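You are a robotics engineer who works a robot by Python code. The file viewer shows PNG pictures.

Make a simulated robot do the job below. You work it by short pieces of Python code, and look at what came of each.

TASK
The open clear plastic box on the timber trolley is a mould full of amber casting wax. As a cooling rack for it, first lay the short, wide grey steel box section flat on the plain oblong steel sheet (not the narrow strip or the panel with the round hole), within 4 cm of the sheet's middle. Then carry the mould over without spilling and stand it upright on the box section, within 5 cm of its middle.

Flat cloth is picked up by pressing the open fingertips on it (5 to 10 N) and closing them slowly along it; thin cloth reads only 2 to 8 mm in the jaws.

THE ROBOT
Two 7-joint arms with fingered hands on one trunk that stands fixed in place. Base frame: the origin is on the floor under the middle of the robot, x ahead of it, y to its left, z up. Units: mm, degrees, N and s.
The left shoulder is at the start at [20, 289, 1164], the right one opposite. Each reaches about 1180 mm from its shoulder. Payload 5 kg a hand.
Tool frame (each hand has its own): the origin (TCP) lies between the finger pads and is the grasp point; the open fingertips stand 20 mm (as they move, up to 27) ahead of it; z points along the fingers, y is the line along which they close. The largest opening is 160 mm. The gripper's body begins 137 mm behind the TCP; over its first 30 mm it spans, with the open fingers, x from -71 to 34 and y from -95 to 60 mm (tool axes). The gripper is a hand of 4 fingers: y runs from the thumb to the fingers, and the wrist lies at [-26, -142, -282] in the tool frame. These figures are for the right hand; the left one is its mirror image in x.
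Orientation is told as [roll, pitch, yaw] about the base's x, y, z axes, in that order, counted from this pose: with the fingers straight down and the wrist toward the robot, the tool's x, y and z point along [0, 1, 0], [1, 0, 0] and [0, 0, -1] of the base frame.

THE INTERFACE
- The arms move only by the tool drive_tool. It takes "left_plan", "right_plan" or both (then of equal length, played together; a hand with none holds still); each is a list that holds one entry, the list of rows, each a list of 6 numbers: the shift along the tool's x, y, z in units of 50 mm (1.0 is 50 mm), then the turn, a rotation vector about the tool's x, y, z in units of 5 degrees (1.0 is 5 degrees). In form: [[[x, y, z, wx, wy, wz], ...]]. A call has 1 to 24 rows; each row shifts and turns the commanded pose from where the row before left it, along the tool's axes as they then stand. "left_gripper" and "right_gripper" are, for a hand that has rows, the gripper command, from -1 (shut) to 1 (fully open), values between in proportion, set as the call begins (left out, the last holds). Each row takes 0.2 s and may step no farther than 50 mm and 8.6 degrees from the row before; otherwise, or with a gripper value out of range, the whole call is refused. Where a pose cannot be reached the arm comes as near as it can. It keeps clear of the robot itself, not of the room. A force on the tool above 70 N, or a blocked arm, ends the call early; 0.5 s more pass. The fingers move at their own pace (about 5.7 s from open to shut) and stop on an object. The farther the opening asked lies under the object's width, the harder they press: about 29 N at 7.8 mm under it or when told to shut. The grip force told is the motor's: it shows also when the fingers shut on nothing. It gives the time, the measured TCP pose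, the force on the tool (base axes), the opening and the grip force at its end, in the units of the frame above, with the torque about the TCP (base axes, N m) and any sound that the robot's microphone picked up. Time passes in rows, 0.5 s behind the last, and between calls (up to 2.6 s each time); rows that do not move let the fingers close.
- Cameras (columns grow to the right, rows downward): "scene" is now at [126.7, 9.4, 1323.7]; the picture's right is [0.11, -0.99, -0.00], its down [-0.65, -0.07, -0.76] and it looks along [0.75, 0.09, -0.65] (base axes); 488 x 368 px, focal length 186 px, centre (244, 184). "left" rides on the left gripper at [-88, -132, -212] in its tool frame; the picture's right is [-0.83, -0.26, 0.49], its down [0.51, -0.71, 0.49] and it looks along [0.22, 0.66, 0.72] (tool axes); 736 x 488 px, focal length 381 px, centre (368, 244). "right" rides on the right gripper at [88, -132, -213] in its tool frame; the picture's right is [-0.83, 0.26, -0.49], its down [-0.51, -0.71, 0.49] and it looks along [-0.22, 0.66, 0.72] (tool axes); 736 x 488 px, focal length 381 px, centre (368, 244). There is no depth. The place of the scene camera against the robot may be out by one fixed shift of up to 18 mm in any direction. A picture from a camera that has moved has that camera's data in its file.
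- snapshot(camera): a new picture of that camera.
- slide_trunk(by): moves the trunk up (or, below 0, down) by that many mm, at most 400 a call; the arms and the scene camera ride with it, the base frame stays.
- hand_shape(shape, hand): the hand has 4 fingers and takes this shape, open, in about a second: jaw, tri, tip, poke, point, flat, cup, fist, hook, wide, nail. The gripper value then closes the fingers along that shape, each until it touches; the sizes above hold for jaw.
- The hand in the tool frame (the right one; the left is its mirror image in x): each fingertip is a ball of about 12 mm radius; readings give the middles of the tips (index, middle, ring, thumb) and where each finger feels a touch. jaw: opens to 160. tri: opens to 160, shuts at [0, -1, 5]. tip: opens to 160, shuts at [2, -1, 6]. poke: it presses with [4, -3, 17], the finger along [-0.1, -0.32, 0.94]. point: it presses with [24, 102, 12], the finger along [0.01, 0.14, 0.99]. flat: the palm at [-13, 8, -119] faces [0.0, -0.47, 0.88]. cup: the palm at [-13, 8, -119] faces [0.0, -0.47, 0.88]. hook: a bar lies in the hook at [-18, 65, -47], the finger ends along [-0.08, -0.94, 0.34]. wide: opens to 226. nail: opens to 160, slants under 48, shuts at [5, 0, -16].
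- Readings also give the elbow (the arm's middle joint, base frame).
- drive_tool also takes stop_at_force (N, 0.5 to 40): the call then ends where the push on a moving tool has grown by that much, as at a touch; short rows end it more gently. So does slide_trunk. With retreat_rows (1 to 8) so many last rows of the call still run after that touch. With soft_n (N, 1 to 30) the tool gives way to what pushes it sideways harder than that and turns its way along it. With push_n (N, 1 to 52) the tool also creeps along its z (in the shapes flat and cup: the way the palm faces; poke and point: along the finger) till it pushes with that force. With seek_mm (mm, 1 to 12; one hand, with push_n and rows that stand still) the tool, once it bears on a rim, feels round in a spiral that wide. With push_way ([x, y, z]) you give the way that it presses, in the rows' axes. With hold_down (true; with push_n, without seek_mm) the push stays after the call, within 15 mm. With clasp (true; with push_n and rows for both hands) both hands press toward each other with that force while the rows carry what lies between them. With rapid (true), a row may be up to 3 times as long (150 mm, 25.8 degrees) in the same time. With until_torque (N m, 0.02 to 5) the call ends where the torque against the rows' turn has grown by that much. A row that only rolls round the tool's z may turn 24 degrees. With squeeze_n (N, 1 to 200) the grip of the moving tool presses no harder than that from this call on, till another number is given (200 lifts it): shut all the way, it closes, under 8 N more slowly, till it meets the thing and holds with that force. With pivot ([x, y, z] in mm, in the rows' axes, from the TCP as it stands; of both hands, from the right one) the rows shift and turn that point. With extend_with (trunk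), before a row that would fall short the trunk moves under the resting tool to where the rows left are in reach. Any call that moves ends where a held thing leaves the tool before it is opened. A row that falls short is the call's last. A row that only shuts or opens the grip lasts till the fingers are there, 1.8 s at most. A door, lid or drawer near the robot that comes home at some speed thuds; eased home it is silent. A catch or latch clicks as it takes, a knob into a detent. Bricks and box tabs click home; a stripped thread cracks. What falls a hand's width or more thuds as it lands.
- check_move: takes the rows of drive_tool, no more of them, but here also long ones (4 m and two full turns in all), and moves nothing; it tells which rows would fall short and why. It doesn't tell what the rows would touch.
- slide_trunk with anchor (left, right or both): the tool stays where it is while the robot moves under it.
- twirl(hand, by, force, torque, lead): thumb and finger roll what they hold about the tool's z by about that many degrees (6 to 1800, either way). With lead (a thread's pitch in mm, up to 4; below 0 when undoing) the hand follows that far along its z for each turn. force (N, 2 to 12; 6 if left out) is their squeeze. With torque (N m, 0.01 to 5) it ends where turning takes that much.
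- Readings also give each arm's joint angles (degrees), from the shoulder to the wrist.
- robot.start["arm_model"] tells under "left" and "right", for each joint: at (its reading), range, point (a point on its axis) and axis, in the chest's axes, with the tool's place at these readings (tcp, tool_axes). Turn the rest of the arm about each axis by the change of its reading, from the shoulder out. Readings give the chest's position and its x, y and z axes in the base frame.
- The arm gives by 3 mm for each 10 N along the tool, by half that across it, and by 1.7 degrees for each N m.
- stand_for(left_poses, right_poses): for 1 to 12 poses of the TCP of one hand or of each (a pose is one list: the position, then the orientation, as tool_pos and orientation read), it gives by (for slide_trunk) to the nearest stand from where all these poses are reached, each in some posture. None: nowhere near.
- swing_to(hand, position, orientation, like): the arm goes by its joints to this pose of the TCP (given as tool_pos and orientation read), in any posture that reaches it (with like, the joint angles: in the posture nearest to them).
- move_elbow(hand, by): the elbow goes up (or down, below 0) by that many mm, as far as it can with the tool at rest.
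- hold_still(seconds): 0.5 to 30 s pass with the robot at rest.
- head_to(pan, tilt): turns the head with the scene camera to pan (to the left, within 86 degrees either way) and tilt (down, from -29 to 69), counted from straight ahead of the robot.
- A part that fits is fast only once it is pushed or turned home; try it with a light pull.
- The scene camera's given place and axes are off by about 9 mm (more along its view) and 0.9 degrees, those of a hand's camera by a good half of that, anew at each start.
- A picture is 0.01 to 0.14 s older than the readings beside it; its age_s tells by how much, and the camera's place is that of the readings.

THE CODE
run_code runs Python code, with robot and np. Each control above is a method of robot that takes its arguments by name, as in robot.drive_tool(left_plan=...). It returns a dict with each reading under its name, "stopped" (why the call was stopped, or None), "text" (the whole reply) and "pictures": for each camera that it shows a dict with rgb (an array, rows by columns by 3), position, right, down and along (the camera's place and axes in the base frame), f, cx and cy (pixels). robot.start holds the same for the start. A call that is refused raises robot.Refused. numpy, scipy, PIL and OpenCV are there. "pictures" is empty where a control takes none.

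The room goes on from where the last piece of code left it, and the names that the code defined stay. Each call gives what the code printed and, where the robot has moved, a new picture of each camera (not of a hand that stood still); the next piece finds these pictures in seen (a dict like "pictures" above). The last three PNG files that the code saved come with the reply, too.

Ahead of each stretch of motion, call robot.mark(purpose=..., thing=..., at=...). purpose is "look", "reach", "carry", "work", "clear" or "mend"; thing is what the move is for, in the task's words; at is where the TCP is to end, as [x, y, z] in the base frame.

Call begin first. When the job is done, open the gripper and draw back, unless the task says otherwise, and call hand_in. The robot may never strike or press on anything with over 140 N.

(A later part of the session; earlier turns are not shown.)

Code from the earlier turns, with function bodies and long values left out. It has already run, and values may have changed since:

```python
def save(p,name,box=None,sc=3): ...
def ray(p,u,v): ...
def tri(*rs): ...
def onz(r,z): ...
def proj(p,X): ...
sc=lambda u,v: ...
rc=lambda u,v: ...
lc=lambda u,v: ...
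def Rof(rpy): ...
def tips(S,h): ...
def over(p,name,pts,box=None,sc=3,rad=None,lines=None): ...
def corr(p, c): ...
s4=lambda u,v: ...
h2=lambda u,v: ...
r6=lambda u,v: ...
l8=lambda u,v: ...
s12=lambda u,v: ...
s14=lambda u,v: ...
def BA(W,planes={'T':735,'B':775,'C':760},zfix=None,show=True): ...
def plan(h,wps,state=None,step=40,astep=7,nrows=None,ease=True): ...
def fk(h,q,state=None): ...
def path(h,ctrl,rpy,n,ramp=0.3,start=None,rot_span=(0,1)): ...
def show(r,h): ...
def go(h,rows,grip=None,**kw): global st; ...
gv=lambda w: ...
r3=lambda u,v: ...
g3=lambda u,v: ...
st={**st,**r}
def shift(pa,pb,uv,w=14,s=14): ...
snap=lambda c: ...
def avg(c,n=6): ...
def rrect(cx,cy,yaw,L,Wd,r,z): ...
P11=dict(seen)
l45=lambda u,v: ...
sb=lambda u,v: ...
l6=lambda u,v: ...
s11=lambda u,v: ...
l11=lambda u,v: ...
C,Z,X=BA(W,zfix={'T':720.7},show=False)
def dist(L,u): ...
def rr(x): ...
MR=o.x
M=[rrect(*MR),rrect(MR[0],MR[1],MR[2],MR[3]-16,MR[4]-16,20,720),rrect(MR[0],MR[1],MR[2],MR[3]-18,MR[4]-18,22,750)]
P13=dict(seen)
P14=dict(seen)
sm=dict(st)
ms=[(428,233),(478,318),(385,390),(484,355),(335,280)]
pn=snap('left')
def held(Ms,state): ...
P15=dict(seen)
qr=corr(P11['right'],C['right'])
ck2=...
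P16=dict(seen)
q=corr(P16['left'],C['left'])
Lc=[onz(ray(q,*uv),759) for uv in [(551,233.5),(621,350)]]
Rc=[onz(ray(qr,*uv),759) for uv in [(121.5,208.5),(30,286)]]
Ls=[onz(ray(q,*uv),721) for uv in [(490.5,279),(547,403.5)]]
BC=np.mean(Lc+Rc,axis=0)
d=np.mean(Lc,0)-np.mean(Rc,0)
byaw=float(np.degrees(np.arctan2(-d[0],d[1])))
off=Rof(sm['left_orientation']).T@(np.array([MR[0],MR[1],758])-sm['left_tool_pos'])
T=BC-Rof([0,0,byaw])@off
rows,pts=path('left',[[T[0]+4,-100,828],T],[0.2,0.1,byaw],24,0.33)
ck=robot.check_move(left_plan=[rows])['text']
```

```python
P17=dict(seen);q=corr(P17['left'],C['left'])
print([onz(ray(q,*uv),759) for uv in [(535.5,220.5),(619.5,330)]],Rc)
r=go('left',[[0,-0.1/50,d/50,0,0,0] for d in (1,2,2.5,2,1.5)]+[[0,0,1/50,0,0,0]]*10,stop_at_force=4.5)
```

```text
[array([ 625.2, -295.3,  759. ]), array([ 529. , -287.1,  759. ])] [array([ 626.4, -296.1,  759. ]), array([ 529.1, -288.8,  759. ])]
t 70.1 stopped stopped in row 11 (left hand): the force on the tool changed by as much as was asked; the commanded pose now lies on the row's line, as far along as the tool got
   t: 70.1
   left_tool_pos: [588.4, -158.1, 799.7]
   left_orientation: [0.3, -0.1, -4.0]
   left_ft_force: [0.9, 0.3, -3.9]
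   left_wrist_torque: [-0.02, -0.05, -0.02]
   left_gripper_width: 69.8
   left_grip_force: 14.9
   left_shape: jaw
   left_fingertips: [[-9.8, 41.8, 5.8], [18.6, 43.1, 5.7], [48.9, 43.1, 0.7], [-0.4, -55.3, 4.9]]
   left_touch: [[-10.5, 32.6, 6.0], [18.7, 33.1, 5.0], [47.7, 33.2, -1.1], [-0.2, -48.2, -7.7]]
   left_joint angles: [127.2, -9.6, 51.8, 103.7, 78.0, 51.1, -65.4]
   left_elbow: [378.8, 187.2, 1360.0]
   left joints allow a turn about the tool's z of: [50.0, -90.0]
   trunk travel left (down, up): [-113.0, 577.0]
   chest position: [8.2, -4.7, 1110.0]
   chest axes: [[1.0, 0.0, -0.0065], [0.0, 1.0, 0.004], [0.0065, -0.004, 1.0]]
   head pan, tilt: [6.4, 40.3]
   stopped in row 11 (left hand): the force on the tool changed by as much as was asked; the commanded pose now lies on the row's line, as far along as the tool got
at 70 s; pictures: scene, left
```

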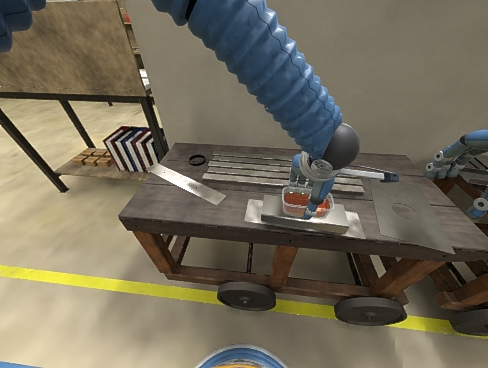

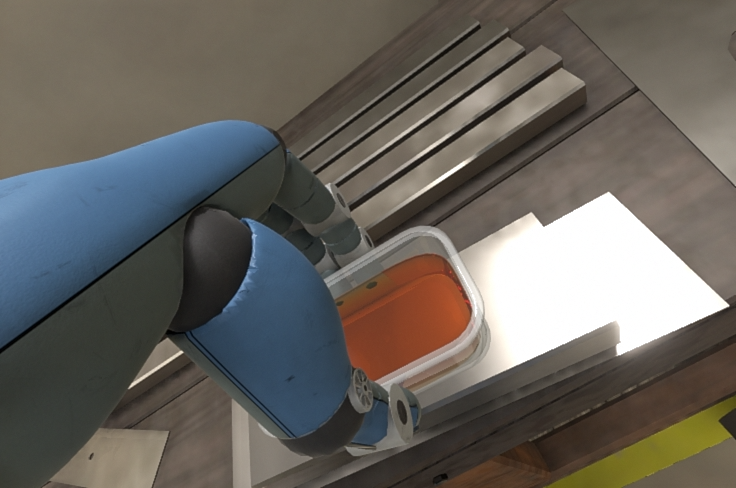

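```python
r=go('left',[[0,0,0.75/50,0,0,0]]*2+[[0]*6]*2)
if r['left_mean force'][2]>-2.5:
    robot.mark(purpose='clear',thing='mould (open clear plastic box of wax)',at=[600,150,935])
    r=go('left',[[0]*6]*3,gv(128))
```

```text
t 71.0 stopped None
   t: 71.0
   left_tool_pos: [589.1, -157.9, 798.9]
   left_orientation: [0.2, -0.1, -4.0]
   left_ft_force: [-1.6, 0.5, -2.2]
   left_mean force: [-1.08, -0.07, -1.9]
   left_wrist_torque: [-0.01, -0.04, 0.02]
   left_gripper_width: 69.5
   left_grip_force: 14.6
   left_shape: jaw
   left_fingertips: [[-9.8, 41.8, 5.8], [18.6, 43.1, 5.7], [48.9, 43.1, 0.7], [-0.4, -55.3, 4.9]]
   left_touch: [[-10.8, 33.0, 5.9], [19.2, 34.3, 5.3], [48.2, 33.1, -1.0], [0.0, -47.7, -6.7]]
   left_joint angles: [127.1, -9.6, 51.8, 103.5, 78.0, 51.1, -65.5]
   left_elbow: [379.7, 189.2, 1354.3]
   left joints allow a turn about the tool's z of: [50.0, -90.0]
   trunk travel left (down, up): [-113.0, 577.0]
   chest position: [7.9, -4.7, 1110.0]
   chest axes: [[1.0, 0.0, -0.0062], [0.0, 1.0, 0.0039], [0.0062, -0.0039, 1.0]]
   head pan, tilt: [6.4, 40.3]
t 73.7 stopped None
   t: 73.7
   left_tool_pos: [588.8, -158.0, 799.4]
   left_orientation: [0.3, 0.0, -4.0]
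   left_ft_force: [0.3, 1.0, 0.5]
   left_mean force: [-0.03, -0.18, -0.97]
   left_wrist_torque: [-0.02, -0.03, 0.0]
   left_gripper_width: 128.5
   left_grip_force: 0.1
   left_shape: jaw
   left_fingertips: [[-10.2, 76.4, 7.2], [18.7, 76.1, 6.5], [47.4, 76.0, 0.7], [0.0, -77.8, 4.9]]
   left_joint angles: [127.1, -9.6, 51.9, 103.5, 78.3, 51.1, -65.7]
   left_elbow: [381.9, 188.3, 1355.9]
   left joints allow a turn about the tool's z of: [50.0, -90.0]
   trunk travel left (down, up): [-113.0, 577.0]
   chest position: [7.9, -4.6, 1110.0]
   chest axes: [[1.0, 0.0, -0.0062], [0.0, 1.0, 0.0039], [0.0062, -0.0039, 1.0]]
   head pan, tilt: [6.4, 40.3]
at 74 s; pictures: scene, left
```

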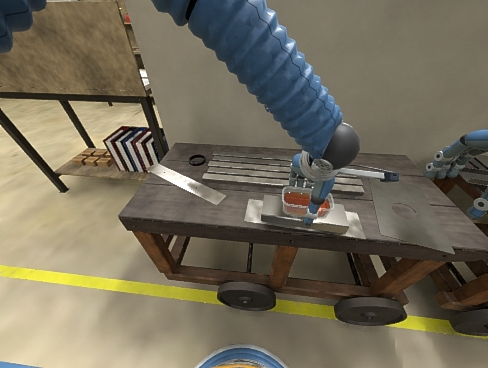

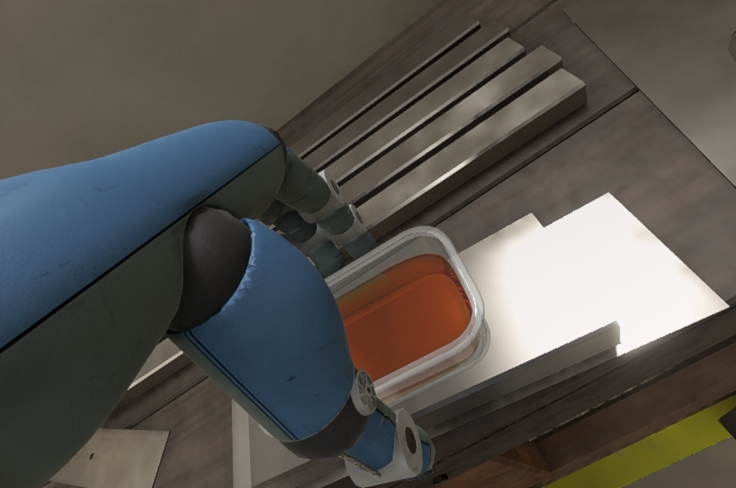

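```python
E=[605,60,955]
rows,pts=path('left',[[588.8,-158,910],[590,-130,955],E],[0,0,-2],14,0.3,rot_span=(0.35,1))
ck=robot.check_move(left_plan=[rows])['text'];print(ck,pts.round()[:7])
robot.mark(purpose='clear',thing='mould (open clear plastic box of wax)',at=E)
if ck.startswith('every row'): r=go('left',rows)
pf=avg('scene',5);qf=corr(pf,C['scene'])
MF=[rrect(BC[0],BC[1],byaw,MR[3],MR[4],MR[5],MR[6]+40),rrect(BC[0],BC[1],byaw,282,98,0.1,759),[X[k] for k in ('shFL','shFR','shNR','shNL','shFL')]]
over(qf,'a.png',[X[k] for k in ('pFL','pNL','pNR','hole','stHole','stHole2','bar1','bar5')],(105,125,488,275),4,None,MF)
over(corr(snap('left'),C['left']),'b.png',[],None,2,None,MF)
```

```text
every row is in reach
left fingertips at the last pose, as now bent (base frame): [[680.0, 47.0, 947.0], [681.0, 76.0, 948.0], [682.0, 105.0, 954.0], [526.0, 62.0, 950.0]] [[ 589. -158.  803.]
 [ 589. -158.  816.]
 [ 589. -156.  839.]
 [ 589. -152.  867.]
 [ 590. -140.  895.]
 [ 591. -121.  918.]
 [ 593.  -96.  934.]]
t 77.0 stopped None
   t: 77.0
   left_tool_pos: [606.1, 59.9, 954.8]
   left_orientation: [0.4, 0.1, -1.9]
   left_ft_force: [-0.4, -0.7, -0.4]
   left_wrist_torque: [0.0, 0.0, -0.03]
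   left_gripper_width: 128.6
   left_grip_force: 0.1
   left_shape: jaw
   left_fingertips: [[-10.2, 76.4, 7.2], [18.7, 76.1, 6.5], [47.4, 76.0, 0.7], [0.0, -77.8, 4.9]]
   left_joint angles: [142.2, 20.6, 49.9, 119.0, 85.9, 52.2, -86.9]
   left_elbow: [300.3, 422.8, 1434.0]
   left joints allow a turn about the tool's z of: [50.0, -320.0]
   trunk travel left (down, up): [-113.0, 577.0]
   chest position: [7.1, -2.3, 1110.0]
   chest axes: [[1.0, 0.0, -0.006], [0.0, 1.0, 0.0022], [0.006, -0.0022, 1.0]]
   head pan, tilt: [6.4, 40.3]
at 77 s; pictures: scene, left, a.png, b.png
```

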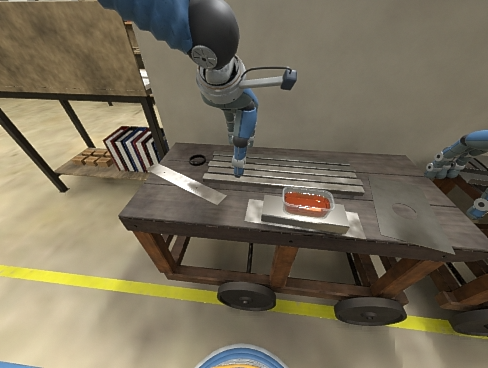

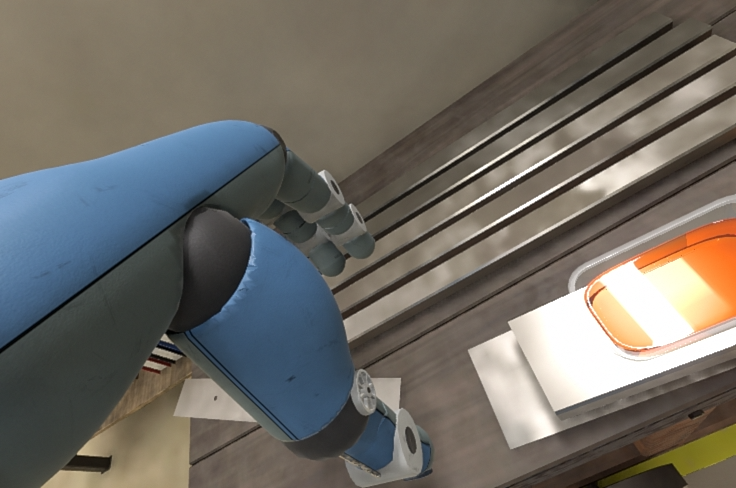

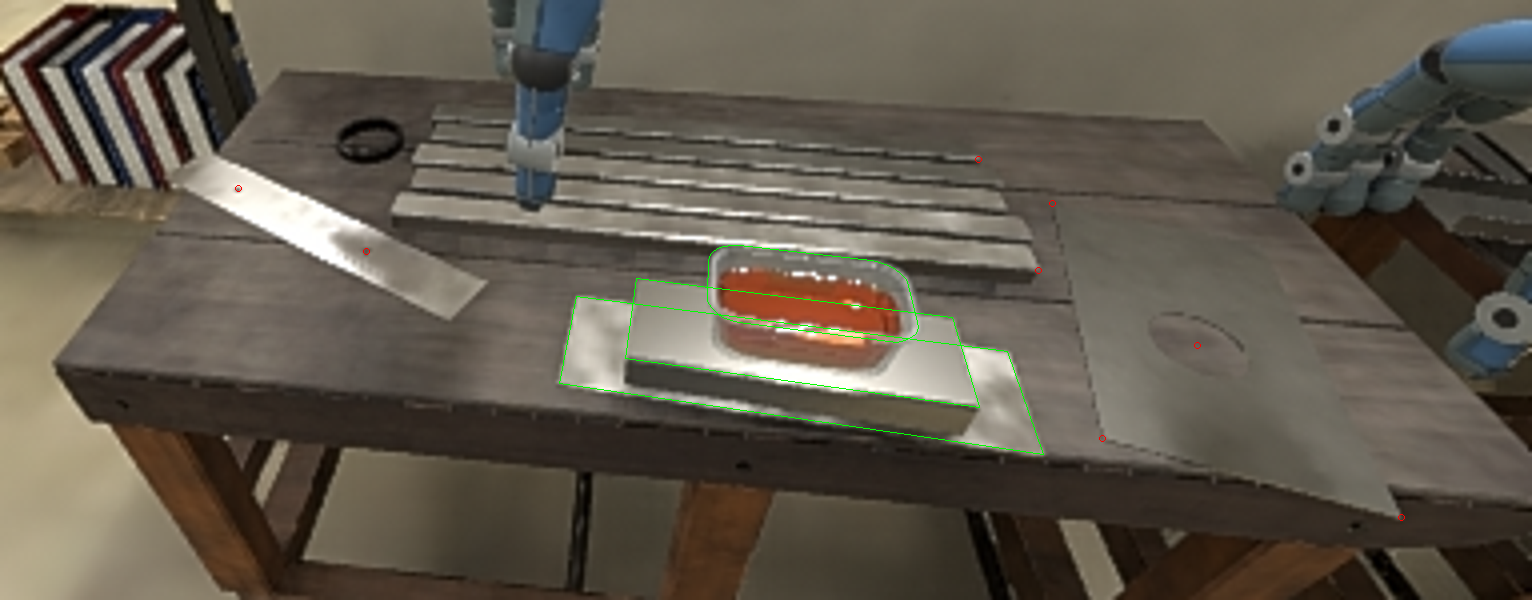

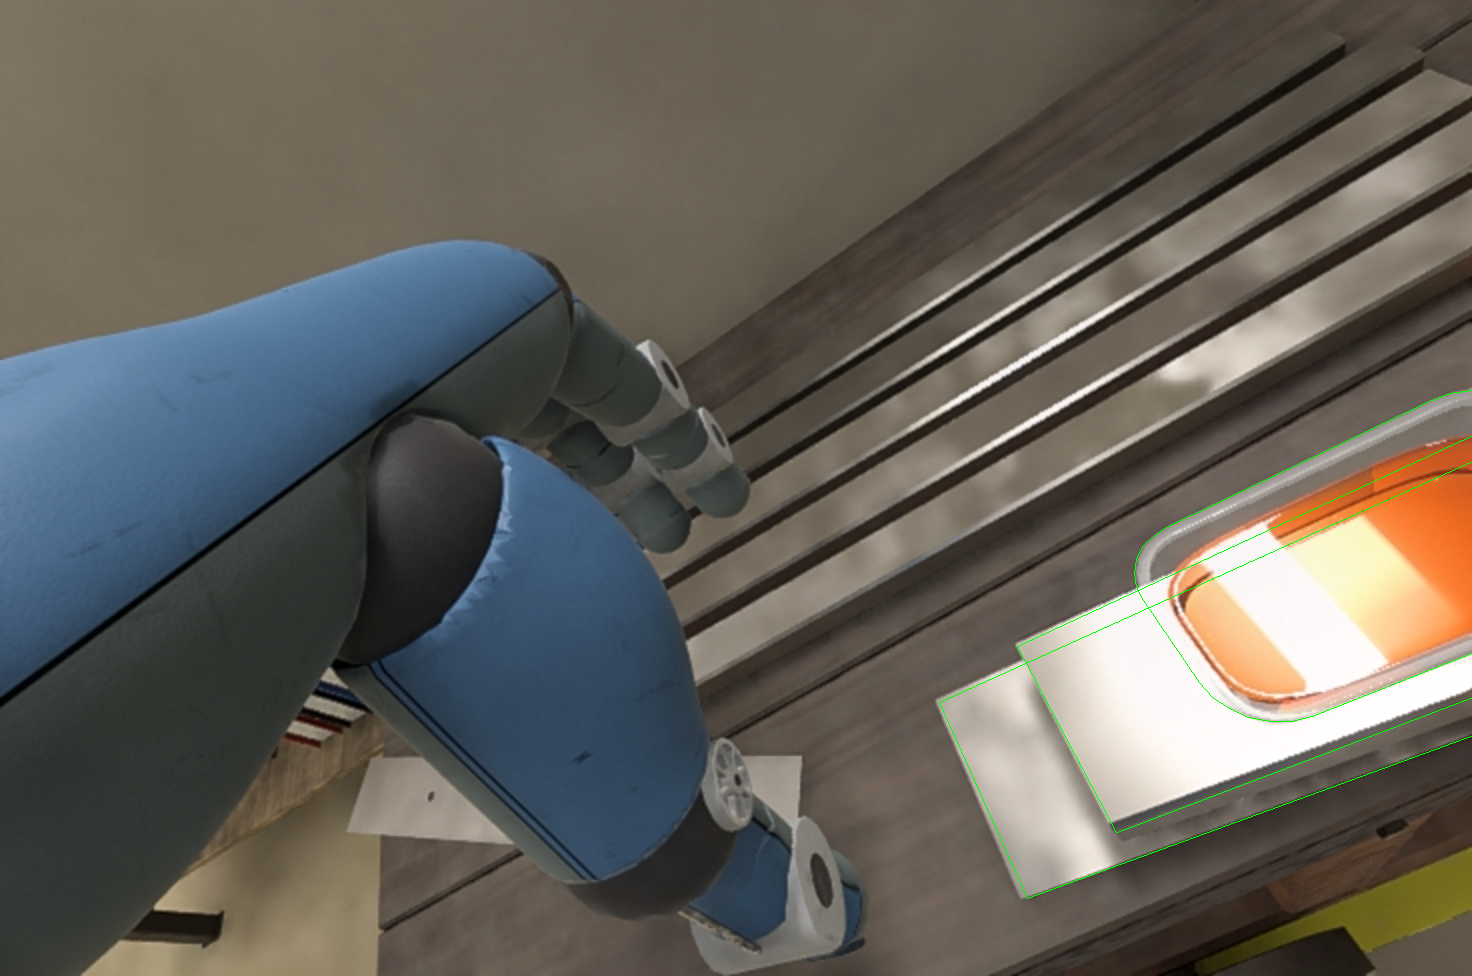

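Request:
hand_in()

```text
Handed in.
```

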